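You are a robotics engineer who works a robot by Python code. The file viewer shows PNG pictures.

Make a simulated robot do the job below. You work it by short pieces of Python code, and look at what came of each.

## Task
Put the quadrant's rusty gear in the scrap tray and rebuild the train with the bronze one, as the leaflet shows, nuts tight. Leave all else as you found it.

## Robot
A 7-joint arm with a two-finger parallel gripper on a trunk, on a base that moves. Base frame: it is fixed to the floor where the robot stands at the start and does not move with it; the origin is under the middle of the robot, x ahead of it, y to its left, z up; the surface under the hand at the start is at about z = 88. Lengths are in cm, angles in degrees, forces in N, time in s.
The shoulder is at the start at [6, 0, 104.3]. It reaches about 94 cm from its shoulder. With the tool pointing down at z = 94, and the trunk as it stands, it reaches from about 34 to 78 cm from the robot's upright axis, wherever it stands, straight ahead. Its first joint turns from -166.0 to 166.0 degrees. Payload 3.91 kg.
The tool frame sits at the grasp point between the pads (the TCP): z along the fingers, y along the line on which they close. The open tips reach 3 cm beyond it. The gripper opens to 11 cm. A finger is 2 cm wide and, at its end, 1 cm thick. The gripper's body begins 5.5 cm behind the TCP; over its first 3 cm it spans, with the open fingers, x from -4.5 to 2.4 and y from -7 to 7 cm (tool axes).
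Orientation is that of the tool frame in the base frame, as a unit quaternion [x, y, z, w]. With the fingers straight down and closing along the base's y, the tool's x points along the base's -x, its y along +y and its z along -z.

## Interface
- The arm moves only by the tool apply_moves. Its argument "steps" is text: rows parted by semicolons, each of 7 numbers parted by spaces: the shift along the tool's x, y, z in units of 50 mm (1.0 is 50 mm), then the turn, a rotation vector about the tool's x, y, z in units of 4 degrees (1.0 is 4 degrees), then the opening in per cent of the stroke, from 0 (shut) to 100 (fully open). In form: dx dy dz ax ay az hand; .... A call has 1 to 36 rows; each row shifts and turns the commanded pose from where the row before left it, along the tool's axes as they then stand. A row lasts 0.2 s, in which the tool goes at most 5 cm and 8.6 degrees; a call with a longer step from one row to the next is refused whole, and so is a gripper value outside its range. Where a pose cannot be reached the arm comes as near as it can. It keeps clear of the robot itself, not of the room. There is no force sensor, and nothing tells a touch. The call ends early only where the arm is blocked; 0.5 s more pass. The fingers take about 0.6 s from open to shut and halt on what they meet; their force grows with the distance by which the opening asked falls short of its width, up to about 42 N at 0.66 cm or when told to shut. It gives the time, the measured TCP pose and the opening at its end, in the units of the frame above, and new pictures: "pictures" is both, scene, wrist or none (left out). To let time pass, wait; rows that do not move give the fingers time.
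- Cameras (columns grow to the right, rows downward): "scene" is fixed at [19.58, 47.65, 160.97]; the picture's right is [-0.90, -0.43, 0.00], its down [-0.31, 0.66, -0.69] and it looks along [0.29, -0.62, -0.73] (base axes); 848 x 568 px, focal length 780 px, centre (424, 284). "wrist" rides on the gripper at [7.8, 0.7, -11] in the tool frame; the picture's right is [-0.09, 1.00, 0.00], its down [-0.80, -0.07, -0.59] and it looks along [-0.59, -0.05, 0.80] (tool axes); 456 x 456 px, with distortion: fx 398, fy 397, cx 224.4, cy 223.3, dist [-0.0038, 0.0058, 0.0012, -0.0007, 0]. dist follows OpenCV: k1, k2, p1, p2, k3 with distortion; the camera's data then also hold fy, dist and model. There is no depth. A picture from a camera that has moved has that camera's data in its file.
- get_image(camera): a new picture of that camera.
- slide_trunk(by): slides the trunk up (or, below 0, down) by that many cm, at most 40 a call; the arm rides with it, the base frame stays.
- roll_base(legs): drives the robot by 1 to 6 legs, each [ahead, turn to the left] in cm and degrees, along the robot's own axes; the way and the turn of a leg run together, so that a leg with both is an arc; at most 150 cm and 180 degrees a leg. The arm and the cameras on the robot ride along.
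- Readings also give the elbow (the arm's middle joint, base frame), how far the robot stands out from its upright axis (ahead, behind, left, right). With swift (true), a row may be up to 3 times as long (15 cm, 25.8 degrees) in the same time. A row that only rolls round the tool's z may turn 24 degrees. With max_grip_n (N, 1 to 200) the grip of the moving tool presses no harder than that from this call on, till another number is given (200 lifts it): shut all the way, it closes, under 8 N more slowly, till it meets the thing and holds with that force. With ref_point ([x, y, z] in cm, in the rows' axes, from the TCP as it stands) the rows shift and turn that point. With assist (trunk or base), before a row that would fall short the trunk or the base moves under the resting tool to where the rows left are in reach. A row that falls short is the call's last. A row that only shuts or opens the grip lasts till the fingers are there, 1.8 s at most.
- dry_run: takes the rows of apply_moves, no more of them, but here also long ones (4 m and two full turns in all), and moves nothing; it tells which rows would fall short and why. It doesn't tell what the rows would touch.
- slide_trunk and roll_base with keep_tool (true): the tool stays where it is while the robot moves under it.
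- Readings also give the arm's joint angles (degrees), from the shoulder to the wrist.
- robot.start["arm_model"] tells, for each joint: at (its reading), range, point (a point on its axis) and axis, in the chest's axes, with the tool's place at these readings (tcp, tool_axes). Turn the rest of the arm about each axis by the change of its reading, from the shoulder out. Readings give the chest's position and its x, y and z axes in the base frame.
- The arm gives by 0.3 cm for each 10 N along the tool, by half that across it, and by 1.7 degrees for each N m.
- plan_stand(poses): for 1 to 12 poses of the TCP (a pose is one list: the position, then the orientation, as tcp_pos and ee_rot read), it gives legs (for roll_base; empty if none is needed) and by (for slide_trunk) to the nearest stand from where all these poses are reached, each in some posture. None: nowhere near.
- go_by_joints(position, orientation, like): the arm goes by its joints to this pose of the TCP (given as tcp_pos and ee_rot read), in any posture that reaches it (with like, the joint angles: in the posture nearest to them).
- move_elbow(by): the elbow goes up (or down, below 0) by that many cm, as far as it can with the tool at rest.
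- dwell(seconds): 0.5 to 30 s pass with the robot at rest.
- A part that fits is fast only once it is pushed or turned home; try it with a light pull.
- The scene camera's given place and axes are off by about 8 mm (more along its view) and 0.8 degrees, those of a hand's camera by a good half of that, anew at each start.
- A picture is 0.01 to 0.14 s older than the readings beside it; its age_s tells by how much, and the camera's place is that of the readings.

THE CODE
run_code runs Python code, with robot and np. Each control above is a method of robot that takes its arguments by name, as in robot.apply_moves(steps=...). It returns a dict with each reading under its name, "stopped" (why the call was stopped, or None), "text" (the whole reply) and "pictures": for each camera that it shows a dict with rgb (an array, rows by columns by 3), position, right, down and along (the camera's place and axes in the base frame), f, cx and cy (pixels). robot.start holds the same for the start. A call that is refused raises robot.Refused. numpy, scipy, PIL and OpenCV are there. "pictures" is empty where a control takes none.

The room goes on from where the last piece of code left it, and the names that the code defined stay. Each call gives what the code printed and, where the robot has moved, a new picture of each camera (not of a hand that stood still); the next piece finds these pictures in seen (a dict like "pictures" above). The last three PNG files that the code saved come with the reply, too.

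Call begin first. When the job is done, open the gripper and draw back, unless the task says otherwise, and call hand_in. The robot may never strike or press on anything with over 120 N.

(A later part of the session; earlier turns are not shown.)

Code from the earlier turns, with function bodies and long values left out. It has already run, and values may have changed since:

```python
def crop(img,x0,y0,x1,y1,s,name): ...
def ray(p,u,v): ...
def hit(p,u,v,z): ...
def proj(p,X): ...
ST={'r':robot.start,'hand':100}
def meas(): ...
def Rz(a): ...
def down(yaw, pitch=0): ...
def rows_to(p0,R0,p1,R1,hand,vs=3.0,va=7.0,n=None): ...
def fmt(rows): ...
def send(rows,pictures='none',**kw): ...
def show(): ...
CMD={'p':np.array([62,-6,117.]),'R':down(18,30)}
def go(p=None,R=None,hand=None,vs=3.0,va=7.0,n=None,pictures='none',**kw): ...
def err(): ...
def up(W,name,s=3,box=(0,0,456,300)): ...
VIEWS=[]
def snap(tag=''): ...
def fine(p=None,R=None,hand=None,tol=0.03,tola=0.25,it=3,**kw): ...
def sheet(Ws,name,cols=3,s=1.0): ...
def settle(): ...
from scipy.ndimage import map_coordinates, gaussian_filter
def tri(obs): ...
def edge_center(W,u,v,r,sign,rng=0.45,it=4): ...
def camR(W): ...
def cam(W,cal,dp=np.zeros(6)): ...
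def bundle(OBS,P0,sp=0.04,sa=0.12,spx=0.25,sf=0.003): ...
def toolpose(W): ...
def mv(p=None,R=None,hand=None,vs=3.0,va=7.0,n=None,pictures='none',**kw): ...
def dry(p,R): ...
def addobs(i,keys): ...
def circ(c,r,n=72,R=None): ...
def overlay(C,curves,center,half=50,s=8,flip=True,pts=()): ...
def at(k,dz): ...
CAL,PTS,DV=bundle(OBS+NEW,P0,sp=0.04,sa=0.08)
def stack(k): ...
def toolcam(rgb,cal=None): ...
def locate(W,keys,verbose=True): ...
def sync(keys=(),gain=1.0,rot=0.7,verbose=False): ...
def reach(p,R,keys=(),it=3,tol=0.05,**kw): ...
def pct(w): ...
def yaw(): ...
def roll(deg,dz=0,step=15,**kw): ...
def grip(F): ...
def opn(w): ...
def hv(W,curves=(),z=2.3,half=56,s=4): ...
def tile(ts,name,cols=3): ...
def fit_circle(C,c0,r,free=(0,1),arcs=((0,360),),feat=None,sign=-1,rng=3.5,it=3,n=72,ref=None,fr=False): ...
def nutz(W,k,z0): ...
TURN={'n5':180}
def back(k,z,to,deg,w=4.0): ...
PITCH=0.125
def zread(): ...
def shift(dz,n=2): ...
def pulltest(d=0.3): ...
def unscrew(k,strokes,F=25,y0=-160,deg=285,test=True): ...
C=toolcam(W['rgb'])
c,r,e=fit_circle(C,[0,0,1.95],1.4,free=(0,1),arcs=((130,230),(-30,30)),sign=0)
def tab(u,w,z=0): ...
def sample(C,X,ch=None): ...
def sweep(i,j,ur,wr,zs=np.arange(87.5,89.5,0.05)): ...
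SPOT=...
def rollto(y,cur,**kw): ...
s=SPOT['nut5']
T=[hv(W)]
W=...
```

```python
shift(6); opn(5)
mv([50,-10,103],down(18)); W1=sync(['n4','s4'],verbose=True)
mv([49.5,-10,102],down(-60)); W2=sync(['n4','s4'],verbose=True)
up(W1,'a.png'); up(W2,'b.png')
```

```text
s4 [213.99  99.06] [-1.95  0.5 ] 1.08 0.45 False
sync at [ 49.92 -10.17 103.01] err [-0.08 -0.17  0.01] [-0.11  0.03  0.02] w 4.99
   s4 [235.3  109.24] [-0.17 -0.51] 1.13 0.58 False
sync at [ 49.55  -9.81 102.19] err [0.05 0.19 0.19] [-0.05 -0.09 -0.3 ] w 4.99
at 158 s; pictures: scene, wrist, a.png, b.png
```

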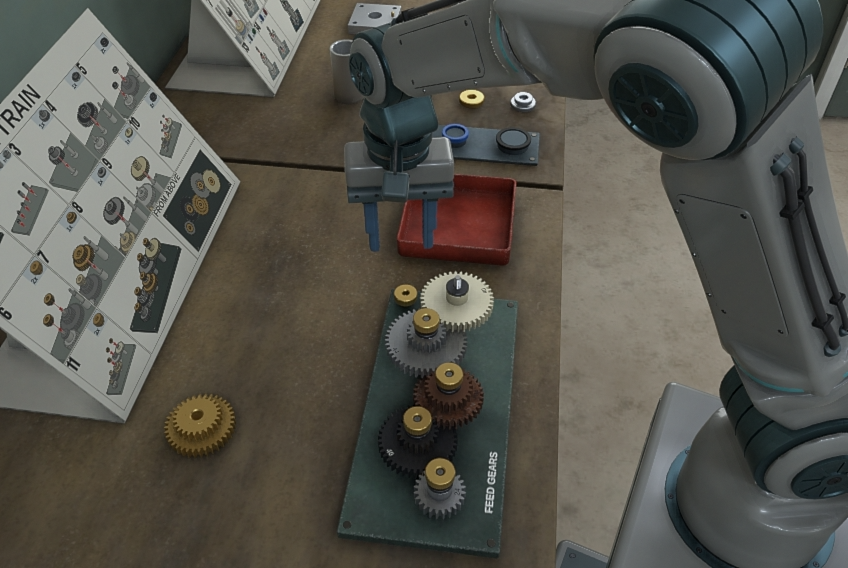

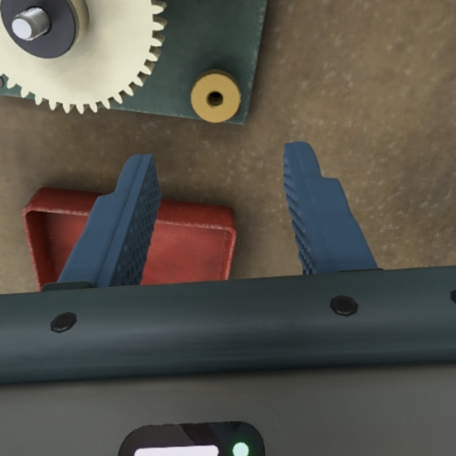

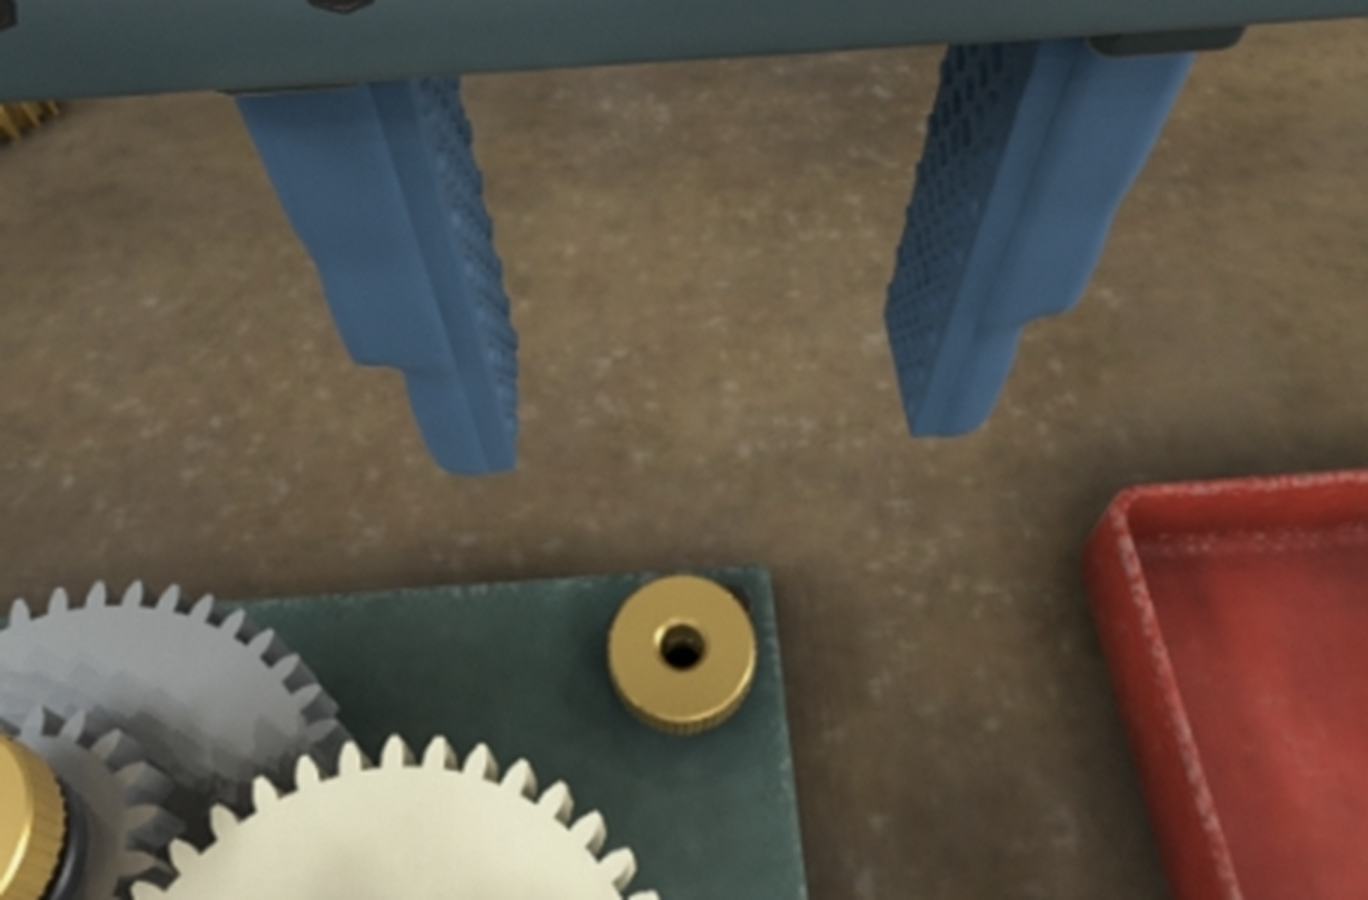

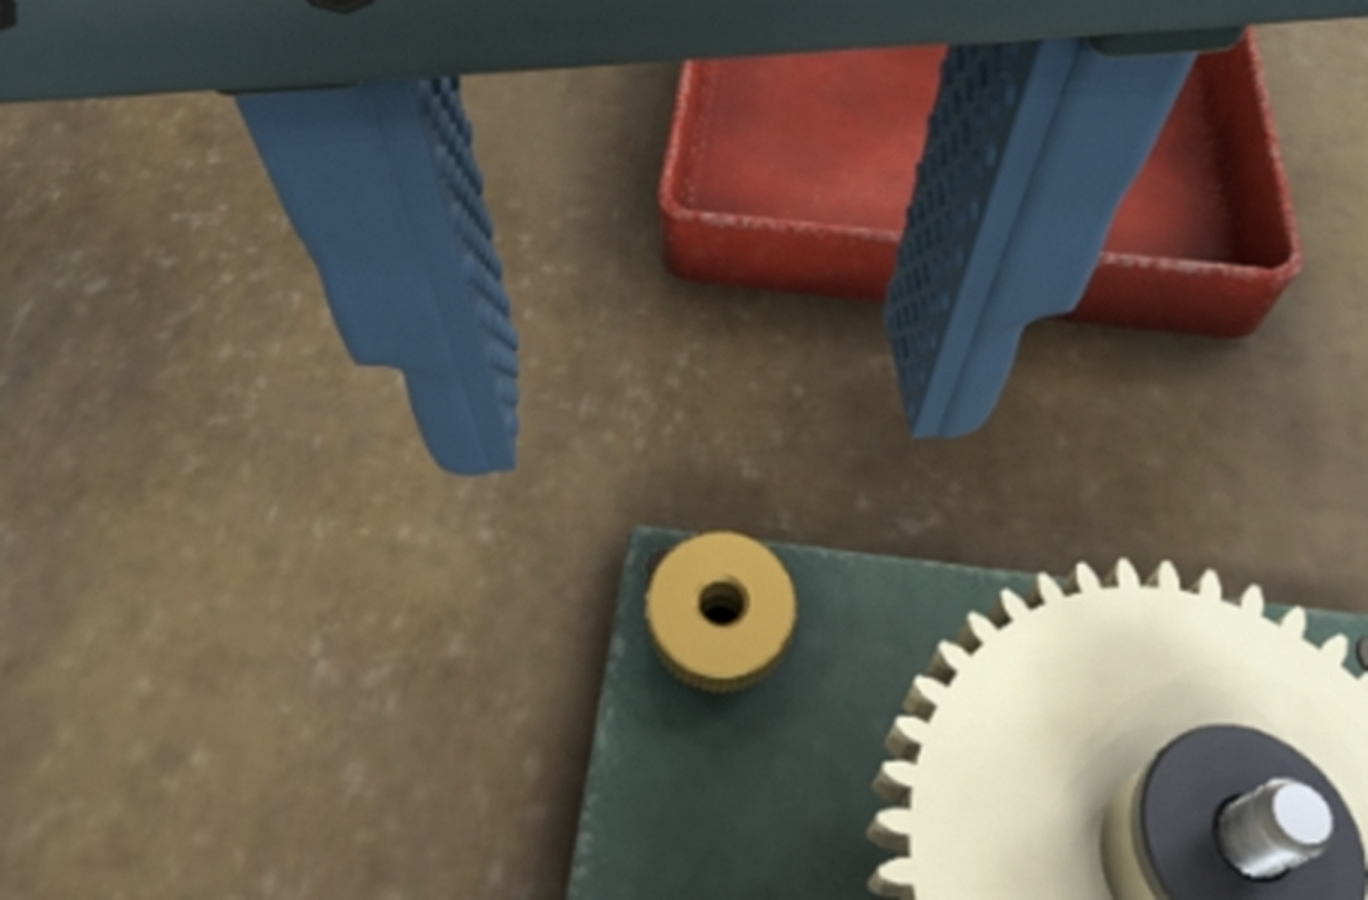

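```python
C1,C2=cam(W1,CAL),cam(W2,CAL)
X=tri([(C1,456-682/3,300-645/3),(C2,456-722/3,300-601/3)]); print(X)
cs=[]
for C in (C1,C2):
    c,r,e=fit_circle(C,[X[0],X[1],91.0],1.4,arcs=((90,270),),sign=-1,rng=4); print(c,r,e); cs.append(c)
    print(fit_circle(C,c,1.4,arcs=((80,280),),sign=-1,rng=2,fr=True))
c=np.mean(cs,0)
tile([overlay(C,[circ(c,1.4),circ(c-[0,0,1],1.4)],c,half=40,s=7) for C in (C1,C2)],'a.png',2)
```

```text
[49.22 -9.94 91.14]
[49.24 -9.96 91.  ] 1.4 0.18984412840708673
(array([49.21, -9.97, 91.  ]), np.float64(1.422444714990362), np.float64(0.027427853621070974))
[49.2  -9.95 91.  ] 1.4 0.0993923205276803
(array([49.2 , -9.93, 91.  ]), np.float64(1.413727453610288), np.float64(0.016507663170222536))
at 158 s; pictures: a.png
```

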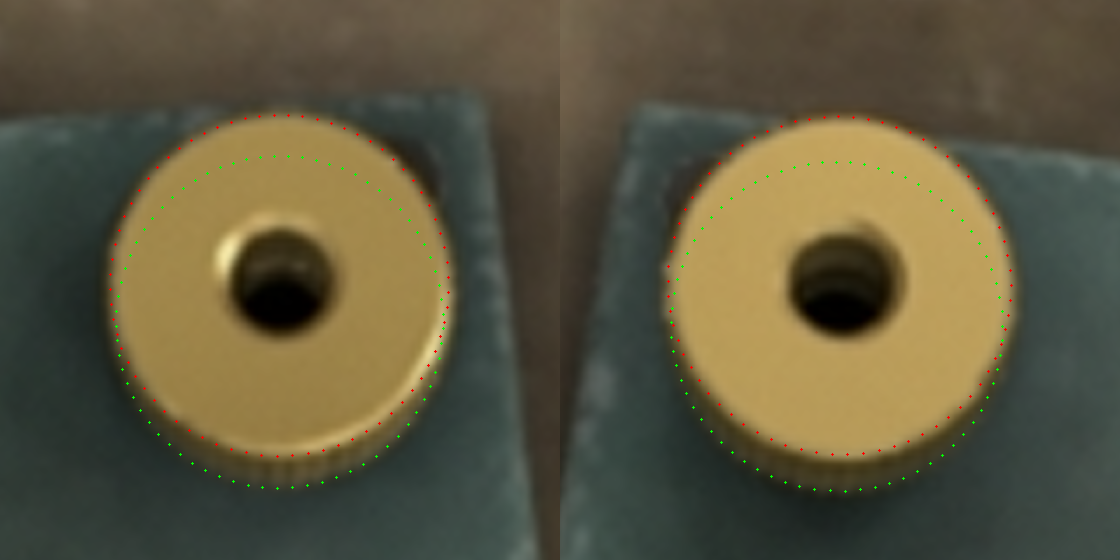

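```python
q=np.array([49.21,-9.95])
mv([q[0],q[1],102],down(-35),hand=pct(4.2)); mv([q[0],q[1],95.5],down(-35),vs=2)
W=reach([q[0],q[1],94.5],down(-35),it=2,tol=0.07)
C=cam(W,CAL); print(fit_circle(C,[q[0],q[1],91.03],1.4,arcs=((100,260),),rng=4))
W=reach([q[0],q[1],92.65],down(-35),it=2,tol=0.07,vs=0.7)
C=toolcam(W['rgb']); c,r,e=fit_circle(C,[0,0,1.6],1.4,arcs=((100,260),),rng=4); print(c,e)
tile([hv(W,[circ(c,1.4),circ(c+[0,0,1],1.4)],s=6)],'a.png',1)
```

```text
sync at [49.26 -9.9  94.29] err [ 0.05  0.05 -0.21] [ 0.03 -0.08 -0.07] w 4.21
sync at [ 49.24 -10.06  94.48] err [ 0.03 -0.11 -0.02] [ 0.03 -0.11 -0.07] w 4.21
(array([49.29, -9.91, 91.03]), 1.4, np.float64(0.17348287290641695))
sync at [49.15 -9.94 92.76] err [-0.06  0.01  0.11] [ 0.04 -0.01 -0.18] w 4.21
sync at [49.22 -9.92 92.65] err [0.01 0.03 0.  ] [ 0.04 -0.07  0.43] w 4.21
[-0.    0.05  1.6 ] 0.1962918165961884
at 167 s; pictures: scene, wrist, a.png
```

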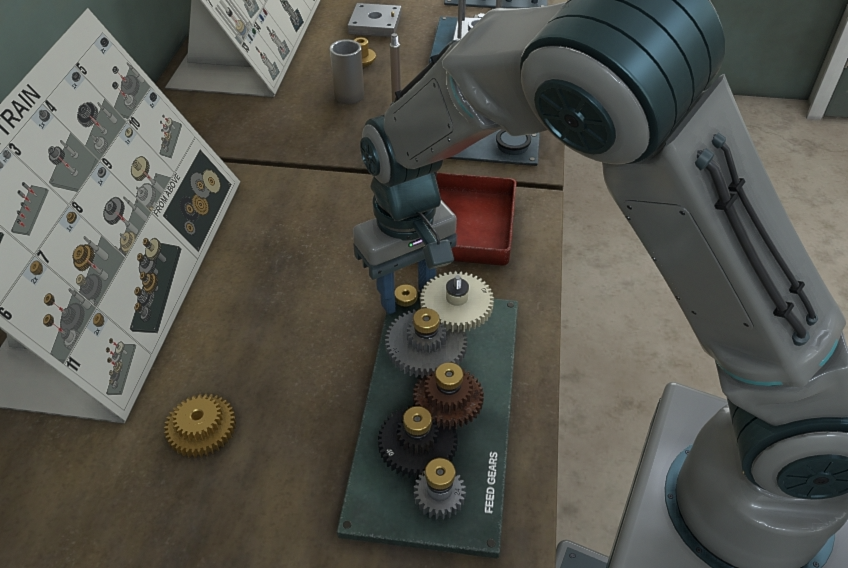

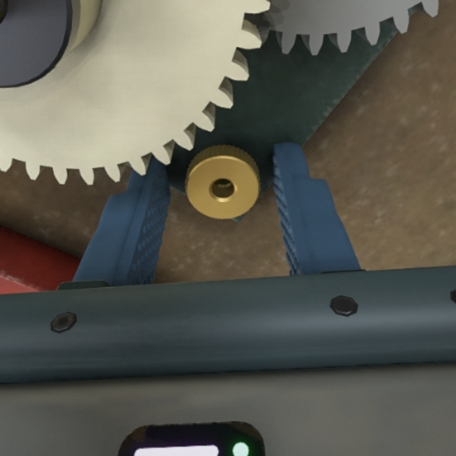

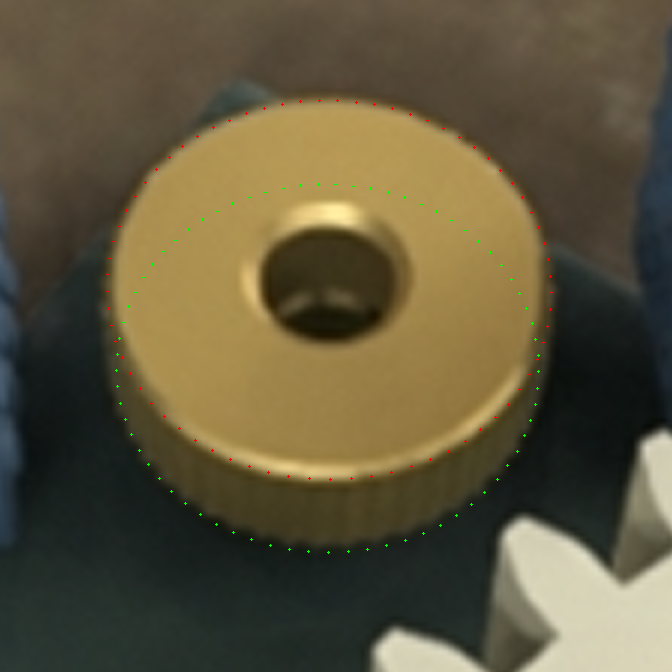

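```python
def heldfit(W,r=1.4,z=1.6,feat=None,sign=-1):
    C=toolcam(W['rgb']); c,_,e=fit_circle(C,[0,0,z],r,arcs=((115,245),),rng=5,feat=feat,sign=sign); return c
print(grip(15)); W=snap(); print(heldfit(W)); T=[hv(W)]
shift(0.3)
for i in range(3):
    ST['r']=robot.dwell(seconds=4); W=snap(); print(ST['r']['gripper_width'],heldfit(W))
T.append(hv(W))
roll(-10,step=10); roll(10,step=10);W=snap(); print(ST['r']['gripper_width'],heldfit(W)); T.append(hv(W))
tile(T,'a.png')
```

```text
2.69
[-0.06 -0.01  1.6 ]
2.69 [-0.05 -0.02  1.6 ]
2.69 [-0.05 -0.02  1.6 ]
2.69 [-0.05 -0.02  1.6 ]
2.69 [-0.06 -0.02  1.6 ]
at 183 s; pictures: scene, wrist, a.png
```

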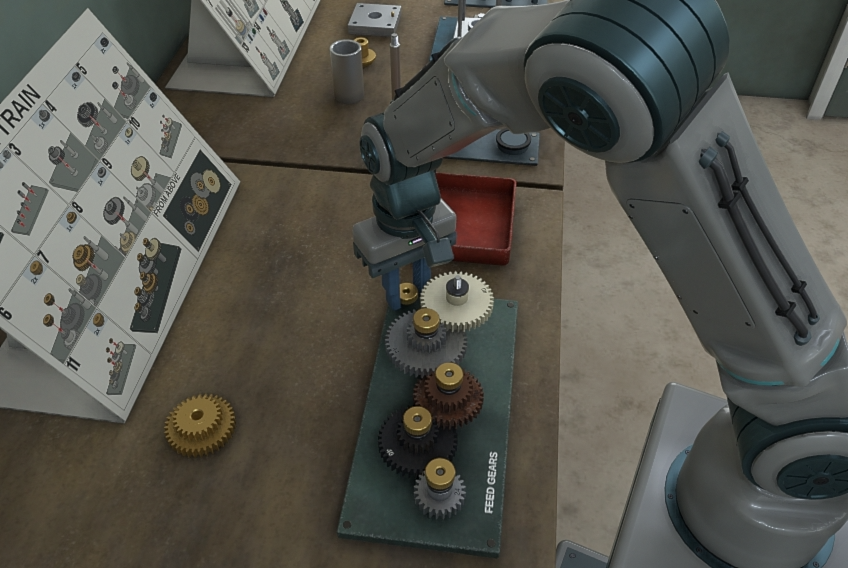

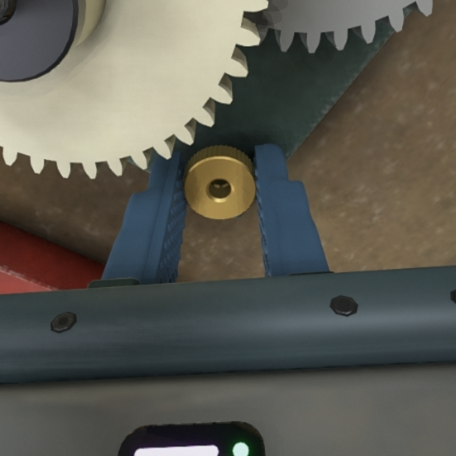

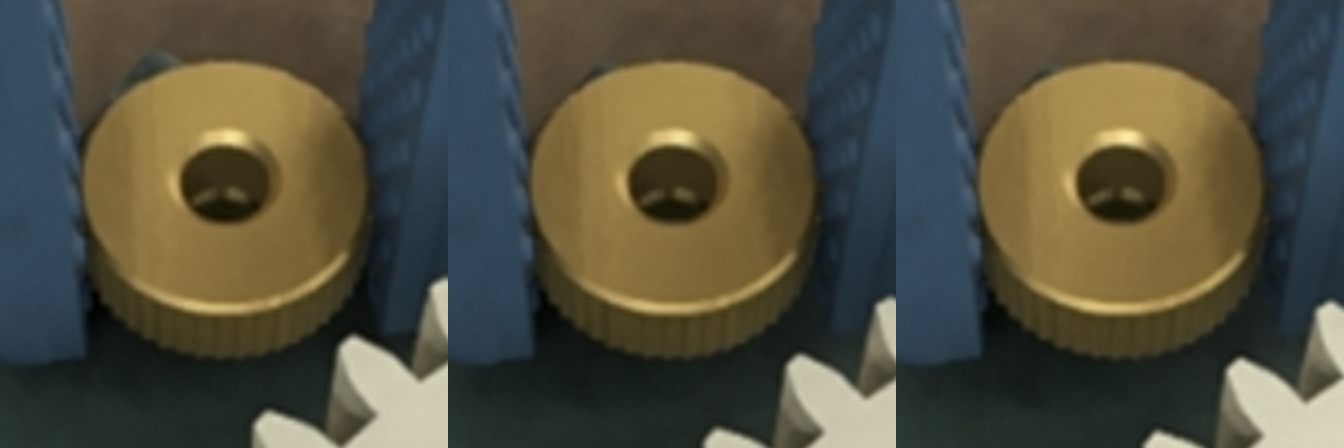

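```python
def chk(tag,r=1.4,z=1.6,**kw):
    W=snap(); w=ST['r']['gripper_width']; print(tag,'w',w,heldfit(W,r,z,**kw),ST['r']['tcp_pos']); 
    if w<r*2-0.5: raise RuntimeError('lost')
    return W
s=SPOT['nut5']
shift(0.3); mv([s[0],s[1],93.2],vs=1); chk('moved')
mv([s[0],s[1],91.75],vs=0.6); chk('low')
roll(100,step=20); chk('roll'); roll(-47,step=20); chk('roll')
mv([s[0]+6,s[1],91.8],vs=3); chk('fast'); mv([s[0],s[1],91.8],vs=3); W=chk('fast')
T=[hv(W)]
for z in (91.6,91.45,91.35):
    mv([s[0],s[1],z],down(18),n=2); p,W=zread(); print(z,p,heldfit(W))
opn(4.2); W=snap(); print(heldfit(W)); T.append(hv(W)); tile(T,'a.png',2)
```

```text
moved w 2.69 [-0.05 -0.01  1.6 ] [57.74, -12.7, 93.13]
low w 2.69 [-0.06 -0.01  1.6 ] [57.57, -12.79, 91.67]
roll w 2.69 [-0.05 -0.01  1.6 ] [57.77, -12.71, 91.81]
roll w 2.69 [-0.04 -0.01  1.6 ] [57.8, -12.7, 91.66]
fast w 2.69 [-0.05 -0.01  1.6 ] [63.63, -12.63, 91.97]
fast w 2.69 [-0.05 -0.01  1.6 ] [57.74, -12.94, 91.88]
91.6 [ 57.73 -12.77  91.66] [-0.04 -0.01  1.6 ]
91.45 [ 57.74 -12.75  91.46] [-0.05 -0.    1.6 ]
91.35 [ 57.73 -12.75  91.22] [-0.05 -0.01  1.6 ]
[-0.   0.   1.6]
at 194 s; pictures: scene, wrist, a.png
```

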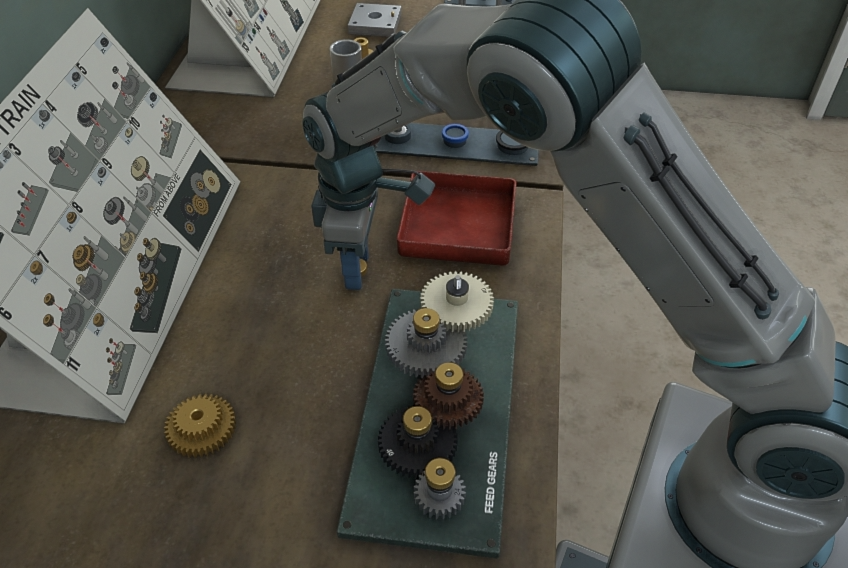

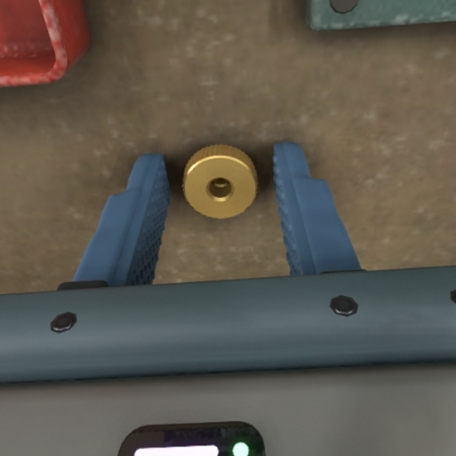

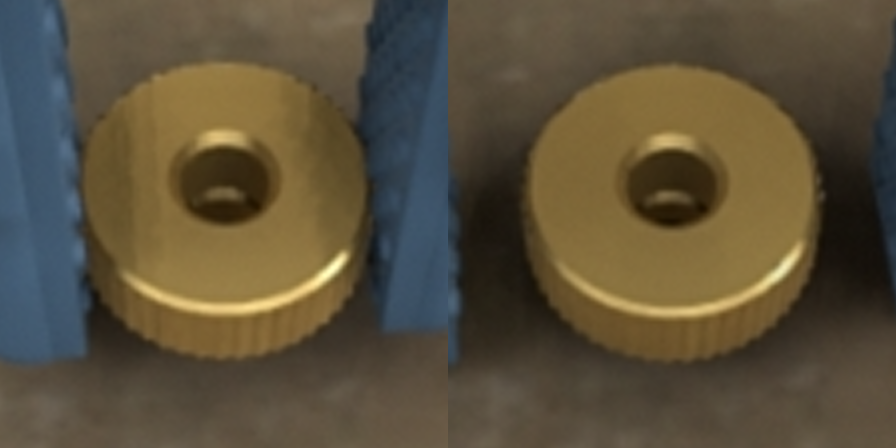

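```python
p,W=zread(); ZN=p[2]-1.6; print('nut top',ZN)
T=[]
for dep,F in ((2.15,25),(2.5,12)):
    W=reach([s[0],s[1],ZN+dep],down(18),it=2,tol=0.06,n=2); print('open',heldfit(W,z=dep))
    grip(F); W=chk('grip',z=dep); shift(0.25); chk('lift',z=dep)
    ST['r']=robot.dwell(seconds=3); W=chk('wait',z=dep); T.append(hv(W))
    roll(60,step=20); chk('roll',z=dep); roll(-60,step=20); chk('roll',z=dep)
    mv(CMD['p']+[4,0,0],vs=2); chk('fast',z=dep); mv(CMD['p']-[4,0,0],vs=2); W=chk('fast',z=dep); T.append(hv(W))
    shift(-0.28); opn(4.2)
tile(T,'a.png',2)
```

```text
nut top 89.61095728796131
sync at [ 57.83 -12.67  91.67] err [ 0.05  0.1  -0.09] [-0.05  0.09  0.09] w 4.22
sync at [ 57.71 -12.78  91.71] err [-0.07 -0.01 -0.05] [-0.05  0.08  0.12] w 4.22
open [-0.15 -0.    2.15]
grip w 2.68 [-0.07 -0.    2.15] [57.78, -12.8, 91.82]
lift w 2.68 [-0.06  0.    2.15] [57.72, -12.63, 91.97]
wait w 2.68 [-0.06 -0.01  2.15] [57.72, -12.63, 91.96]
roll w 2.68 [-0.07  0.    2.15] [57.75, -12.62, 91.95]
roll w 2.68 [-0.07  0.    2.15] [57.74, -12.69, 92.09]
fast w 2.68 [-0.07 -0.    2.15] [61.87, -12.68, 92.0]
fast w 2.68 [-0.06 -0.    2.15] [57.81, -12.77, 92.06]
sync at [ 57.8  -12.7   92.22] err [0.02 0.07 0.11] [-0.22  0.02 -0.31] w 4.16
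sync at [ 57.66 -12.8   92.1 ] err [-0.11 -0.03 -0.01] [0.13 0.06 0.03] w 4.16
open [-0.19 -0.09  2.5 ]
grip w 2.68 [-0.08 -0.04  2.5 ] [57.86, -12.81, 91.9]
lift w 2.68 [-0.08 -0.03  2.5 ] [57.65, -12.78, 92.23]
wait w 2.68 [-0.08 -0.03  2.5 ] [57.65, -12.78, 92.21]
roll w 2.68 [-0.08 -0.02  2.5 ] [57.83, -12.84, 92.36]
roll w 2.68 [-0.08 -0.04  2.5 ] [57.71, -12.74, 92.17]
fast w 2.68 [-0.08 -0.03  2.5 ] [61.77, -12.79, 92.2]
fast w 2.68 [-0.08 -0.03  2.5 ] [57.74, -12.74, 92.02]
at 221 s; pictures: scene, wrist, a.png
```

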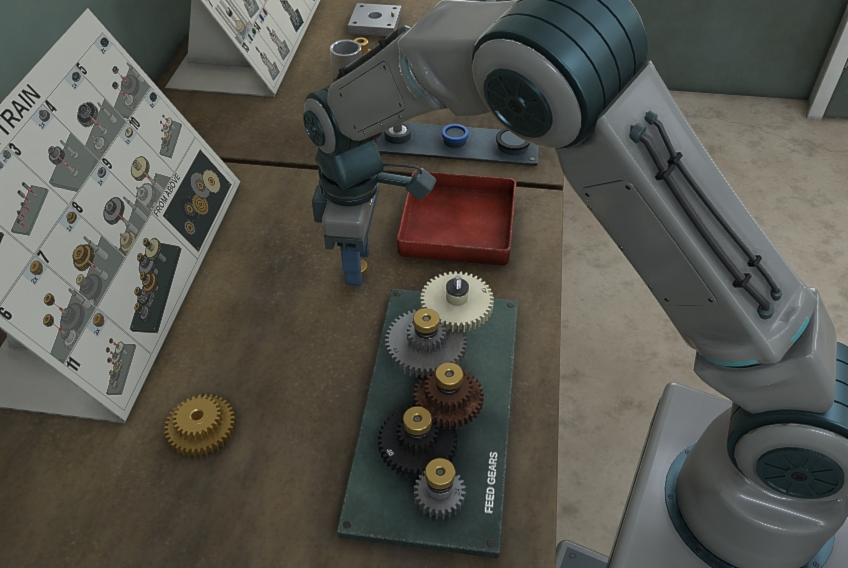

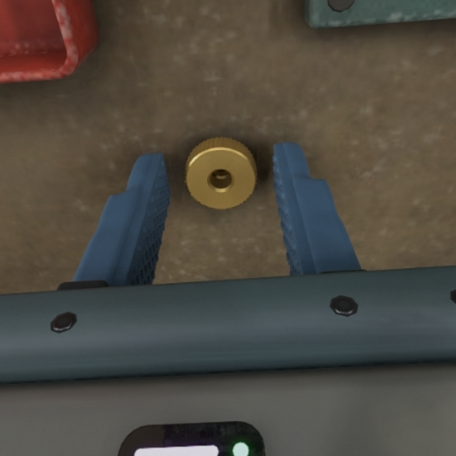

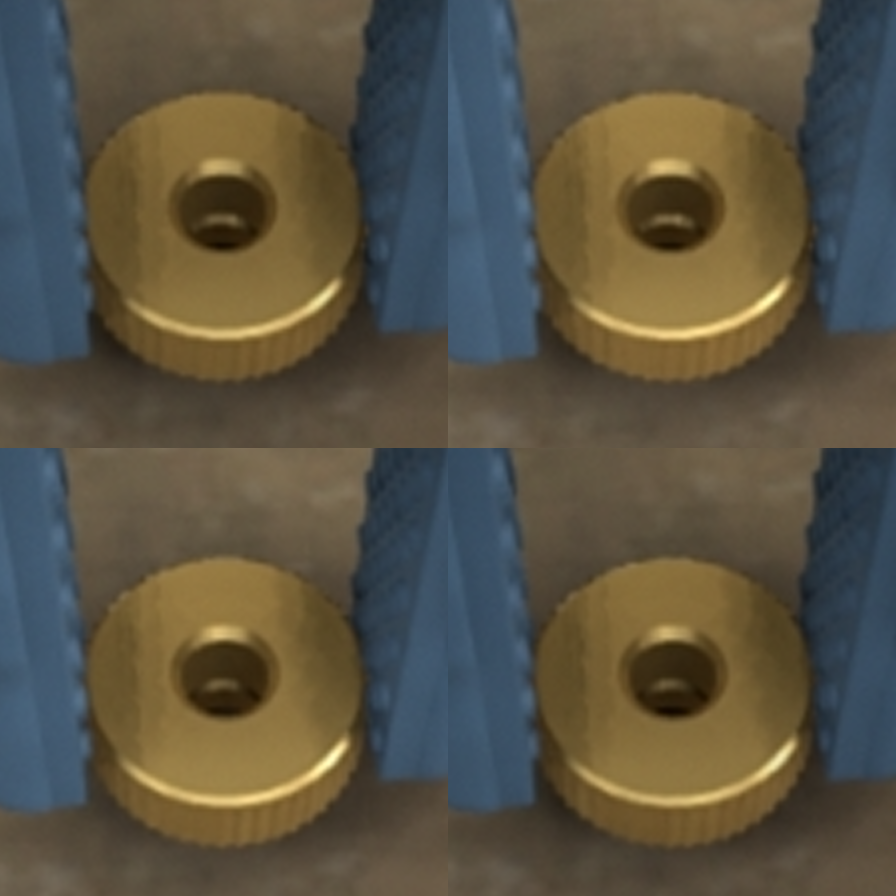

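```python
W=sync(); NUT={'nut5':None}
shift(2,n=2); mv([s[0],s[1],105]); 
N4=PTS['n4']; DEP=1.68
mv([N4[0],N4[1],105],down(-80)); roll(-80,step=20)
W=reach([N4[0],N4[1],102.8],down(-160),['n4','n3','n2'],it=2)
W=reach([N4[0],N4[1],N4[2]+0.17+DEP],down(-160),['n4'],vs=1,it=2,tol=0.07); show()
print(heldfit(W,z=DEP)); tile([hv(W)],'a.png',1)
```

```text
sync at [ 57.74 -12.87  91.94] err [-0.04 -0.1  -0.14] [-0.04 -0.15  0.01] w 4.2
sync at [ 42.67  -1.79 102.97] err [-0.04 -0.07  0.17] [ 0.27 -0.18  0.23] w 4.2
sync at [ 42.74  -1.65 102.82] err [0.02 0.08 0.02] [ 0.15  0.31 -0.25] w 4.2
sync at [42.65 -1.7  99.6 ] err [-0.06  0.03 -0.09] [-0.36  0.11  0.23] w 4.2
sync at [42.67 -1.7  99.76] err [-0.04  0.03  0.06] [ 0.27 -0.21  0.2 ] w 4.2
t 235.1 tcp [42.79, -1.77, 99.69] rot [0.985, 0.17, 0.002, -0.002] w 4.2 j [-44.6, 12.0, -52.2, 125.7, 13.3, 47.5, 144.3]
[0.11 0.06 1.68]
at 235 s; pictures: scene, wrist, a.png
```

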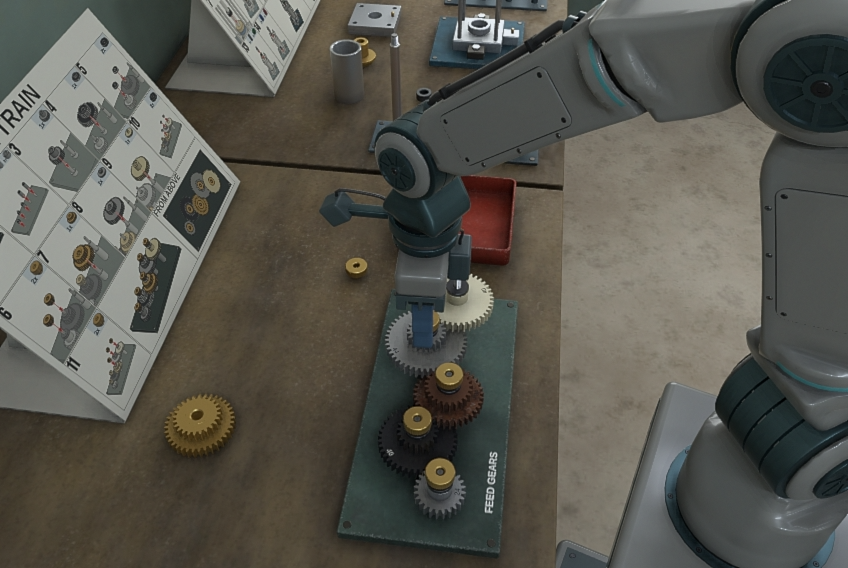

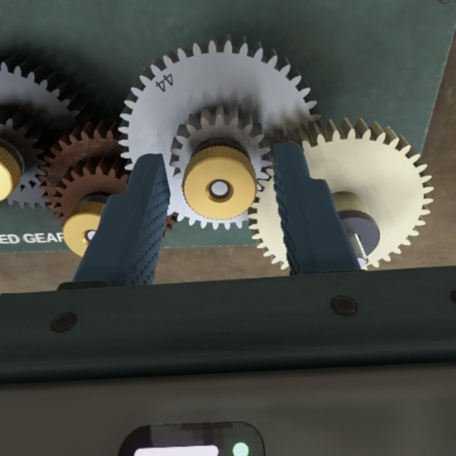

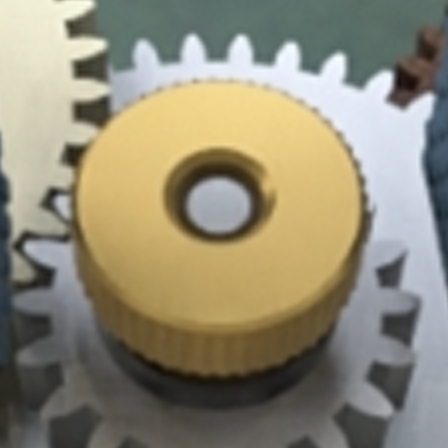

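```python
def unscrew(k,strokes,F=25,y0=-160,deg=285,first=False,testfrom=1300):
    T=[];dz=0
    for i in range(strokes):
        zt=PTS[k][2]+0.17+TURN[k]/360*PITCH
        if not(first and i==0):
            back(k,zt+DEP,y0,-deg)
        W=sync([],gain=0.4,rot=0.4); zm,e=nutz(W,k,zt); T.append(hv(W,s=3))
        mv([PTS[k][0],PTS[k][1],zt+DEP],down(y0),n=2)
        w=grip(F); roll(deg,deg/360*PITCH,step=18); TURN[k]+=deg
        test=TURN[k]>testfrom
        if test:
            dz,Wa,Wb=pulltest(); T.append(hv(Wb,s=3))
        print(k,'before: model %.2f seen %.2f'%(zt,zm),'w',w,'turned',TURN[k],'pull %.2f'%dz,ST['err'][0])
        if dz>0.17: print('maybe free'); break
        if test: shift(-0.3)
    tile(T[-12:],'a.png',4); return dz
TURN['n4']=0
unscrew('n4',6,first=True)
```

```text
sync at [42.76 -1.78 99.68] err [ 0.05 -0.05 -0.01] [ 0.27 -0.19 -0.31] w 4.2
n4 before: model 98.01 seen 98.05 w 2.71 turned 285 pull 0.00 [ 0.07 -0.03 -0.22]
sync at [42.81 -1.8  99.8 ] err [ 0.1  -0.07  0.01] [-0.13  0.38  0.07] w 4.03
n4 before: model 98.11 seen 97.94 w 2.69 turned 570 pull 0.00 [ 0.03 -0.12  0.11]
sync at [42.7  -1.76 99.98] err [-0.02 -0.03  0.09] [-0.01 -0.09 -0.2 ] w 4.0
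n4 before: model 98.21 seen 98.15 w 2.69 turned 855 pull 0.00 [ 0.03 -0.07 -0.06]
sync at [ 42.73  -1.6  100.12] err [0.02 0.13 0.13] [ 0.02  0.12 -0.04] w 3.97
n4 before: model 98.31 seen 98.18 w 2.7 turned 1140 pull 0.00 [ 0.1  -0.05  0.15]
sync at [ 42.73  -1.67 100.14] err [0.02 0.06 0.06] [-0.08 -0.07 -0.07] w 4.02
n4 before: model 98.41 seen 98.26 w 2.7 turned 1425 pull 0.01 [ 0.14  0.02 -0.23]
sync at [ 42.7   -1.69 100.3 ] err [-0.01  0.04  0.12] [ 0.01 -0.02 -0.01] w 4.03
n4 before: model 98.51 seen 98.33 w 2.67 turned 1710 pull 0.30 [ 0.08 -0.1   0.08]
maybe free
at 296 s; pictures: scene, wrist, a.png
```

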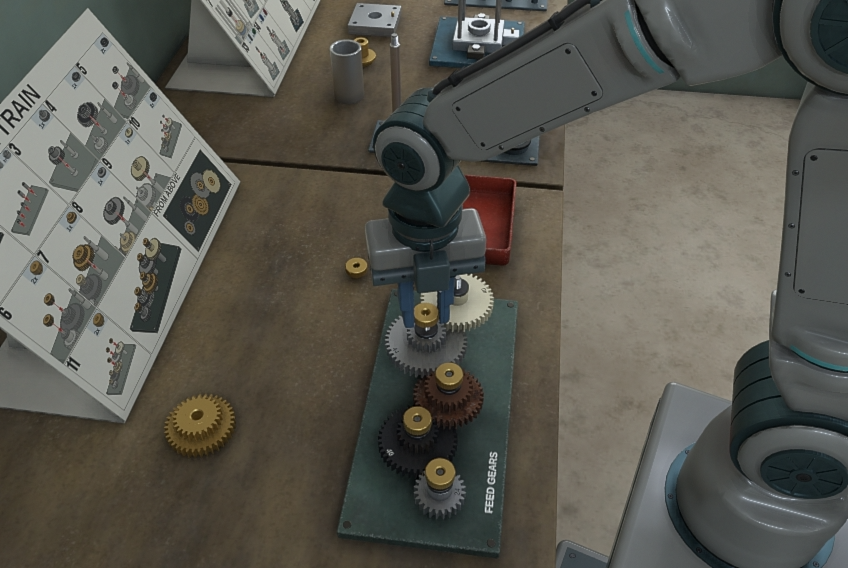

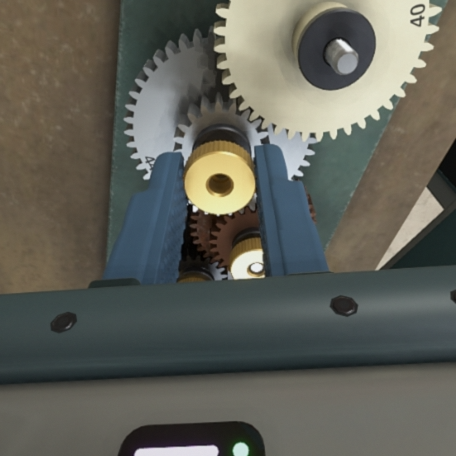

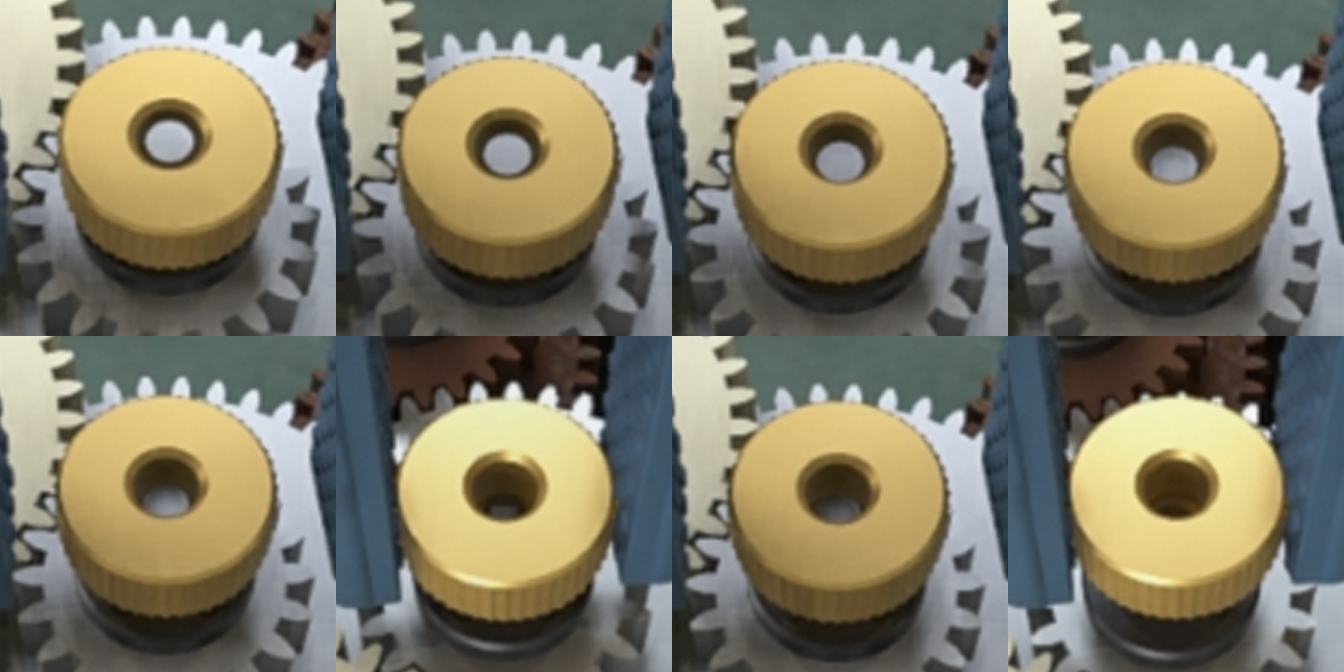

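```python
def regrip_nut(k,F=15):
    shift(-0.42); opn(4.0); W=sync([],gain=0.5,rot=0.5)
    zt=PTS[k][2]+0.17+0.43
    mv([PTS[k][0],PTS[k][1],zt+1.5],n=2); print('w',grip(F)); return chk('regrip')
T=[hv(regrip_nut('n4'))]
shift(1.0,n=4); chk('up'); shift(0.8,n=2); T.append(hv(chk('up')))
s=SPOT['nut4']
mv([47,-2.9,CMD['p'][2]],vs=0.8); chk('a'); mv([51.5,-4.1,CMD['p'][2]],vs=0.8); chk('b')
mv([s[0],s[1],92.2],vs=1); T.append(hv(chk('c')))
roll(18-125,step=10); chk('rolled')
tile(T,'a.png')
```

```text
sync at [ 42.66  -1.77 100.22] err [-0.06 -0.05  0.06] [-0.1   0.12  0.19] w 3.96
w 2.71
regrip w 2.71 [-0.03  0.01  1.6 ] [42.78, -1.74, 99.94]
up w 2.71 [-0.06 -0.01  1.6 ] [42.94, -1.76, 101.05]
up w 2.71 [-0.06 -0.01  1.6 ] [42.82, -1.67, 101.89]
a w 2.71 [-0.03 -0.02  1.6 ] [47.03, -2.86, 101.85]
b w 2.71 [-0.04 -0.01  1.6 ] [51.62, -4.08, 101.81]
c w 2.71 [-0.04 -0.01  1.6 ] [55.37, -5.24, 92.35]
rolled w 2.71 [-0.01 -0.01  1.6 ] [55.39, -5.16, 92.36]
at 311 s; pictures: scene, wrist, a.png
```

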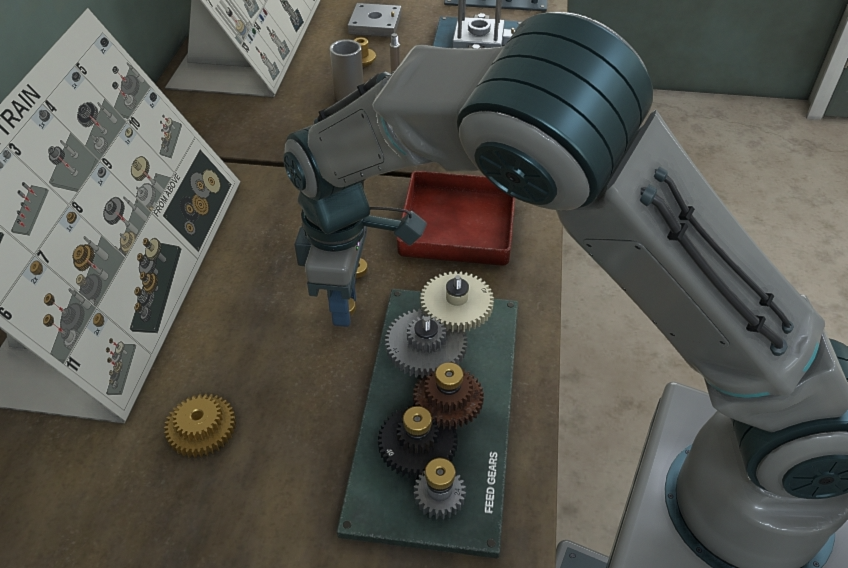

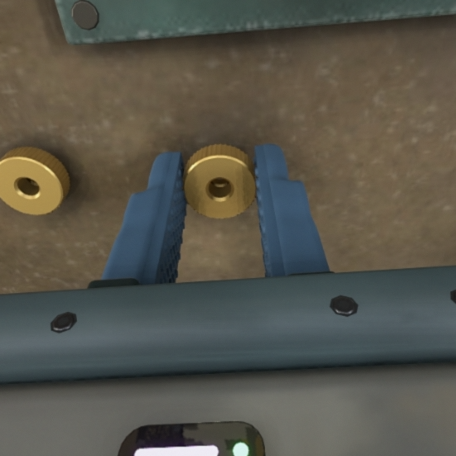

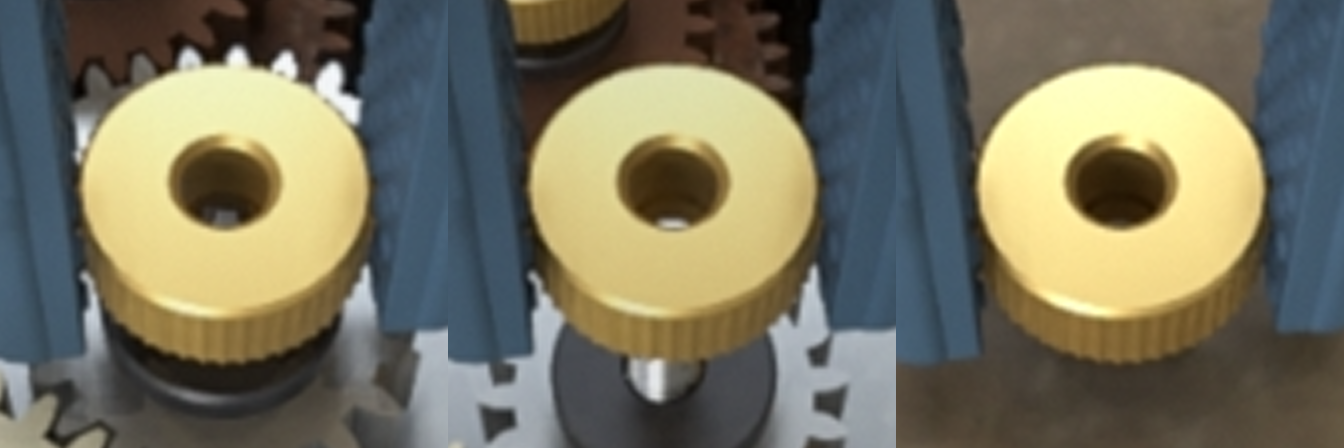

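```python
def setdown(s,z,w=4.2,y=18):
    sync(gain=0.7,rot=0.7); mv([s[0],s[1],z+0.3],down(y),vs=0.5); mv([s[0],s[1],z],n=2); p,W=zread(); print('down at',p)
    opn(w); W=snap(); return W
W=setdown(s,91.27); print(heldfit(W)); T=[hv(W)]
shift(2,n=2); mv([s[0],s[1],105])
N3=PTS['n3']; PITCH=0.105
mv([N3[0],N3[1],105],down(-80)); roll(-75,step=20); show()
W=reach([N3[0],N3[1],101.5],down(-155),['n3','n2'],it=2)
W=reach([N3[0],N3[1],N3[2]+0.17+DEP],down(-155),['n3'],vs=1,it=2,tol=0.07); show()
print(heldfit(W,z=DEP)); T.append(hv(W)); tile(T,'a.png',2)
```

```text
sync at [55.41 -5.15 92.35] err [0.11 0.01 0.15] [ 0.08 -0.2   0.08] w 2.71
down at [55.17 -5.19 91.21]
[ 0.03 -0.03  1.6 ]
t 320.0 tcp [37.99, 3.07, 105.0] rot [0.977, 0.214, -0.003, -0.001] w 4.23 j [-60.0, -6.0, -51.7, 128.6, -5.5, 55.5, 166.9]
sync at [ 37.7    3.05 101.45] err [-0.18 -0.02 -0.05] [-0.22  0.11 -0.41] w 4.23
sync at [ 37.95   3.08 101.57] err [0.08 0.01 0.07] [-0.19  0.1   0.13] w 4.23
sync at [37.95  3.07 98.28] err [ 0.08 -0.   -0.02] [ 0.09 -0.33  0.11] w 4.23
sync at [37.87  3.09 98.29] err [ 0.    0.02 -0.01] [ 0.2   0.1  -0.32] w 4.23
t 327.0 tcp [37.98, 3.08, 98.28] rot [0.976, 0.219, 0.0, -0.001] w 4.23 j [-61.7, 5.4, -58.5, 134.6, 7.1, 42.9, 152.9]
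[0.02 0.03 1.68]
at 327 s; pictures: scene, wrist, a.png
```

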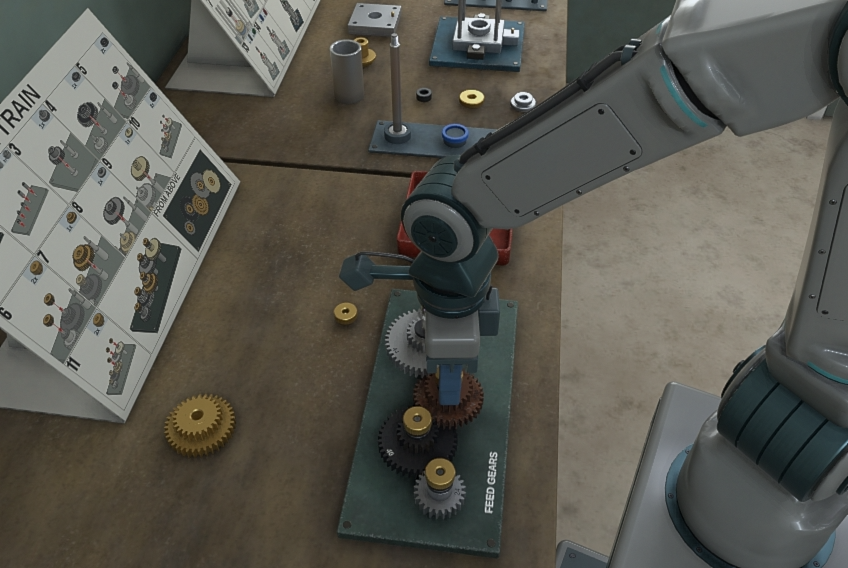

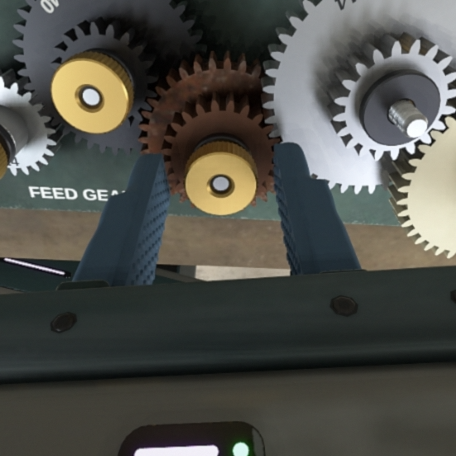

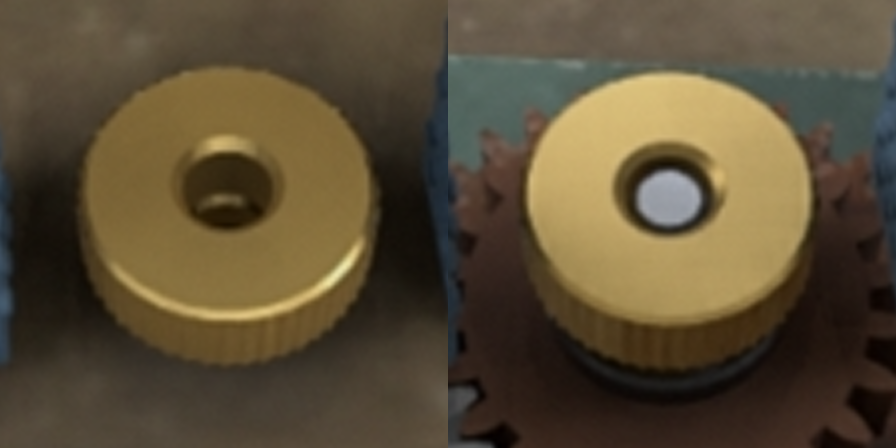

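```python
roll(10); TURN['n3']=0
print(robot.dry_run(steps=fmt([[0,0,0,0,0,-280/16/4,ST['hand']]]*16))['text'])
unscrew('n3',7,first=True,y0=-145,deg=280); show()
```

```text
every row is in reach
sync at [37.96  3.07 98.28] err [ 0.09  0.   -0.02] [0.16 0.09 0.25] w 4.23
n3 before: model 96.62 seen 96.41 w 2.7 turned 280 pull 0.00 [ 0.24 -0.03  0.06]
sync at [37.88  3.12 98.47] err [0.01 0.04 0.09] [-0.04  0.08 -0.08] w 3.97
n3 before: model 96.70 seen 96.61 w 2.71 turned 560 pull 0.00 [ 0.01 -0.07 -0.04]
sync at [37.94  3.02 98.58] err [ 0.07 -0.05  0.11] [-0.02 -0.07  0.06] w 3.99
n3 before: model 96.79 seen 96.55 w 2.7 turned 840 pull 0.00 [ 0.11 -0.    0.03]
sync at [37.92  3.14 98.66] err [0.05 0.07 0.11] [-0.04 -0.03  0.04] w 3.99
n3 before: model 96.87 seen 96.62 w 2.71 turned 1120 pull 0.00 [ 0.04 -0.    0.14]
sync at [37.81  3.07 98.74] err [-0.06 -0.    0.12] [ 0.14  0.21 -0.24] w 4.02
n3 before: model 96.95 seen 96.82 w 2.67 turned 1400 pull 0.00 [ 0.04 -0.   -0.01]
sync at [37.96  3.06 99.03] err [ 0.09 -0.01  0.32] [-0.11 -0.09  0.15] w 3.98
n3 before: model 97.03 seen 96.87 w 2.69 turned 1680 pull 0.35 [-0.   -0.07  0.16]
maybe free
t 387.8 tcp [37.87, 3.0, 99.25] rot [0.924, -0.384, 0.001, 0.0] w 2.69 j [-4.2, 1.6, 1.4, 134.2, -0.2, 44.0, -129.2]
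at 388 s; pictures: scene, wrist, a.png
```

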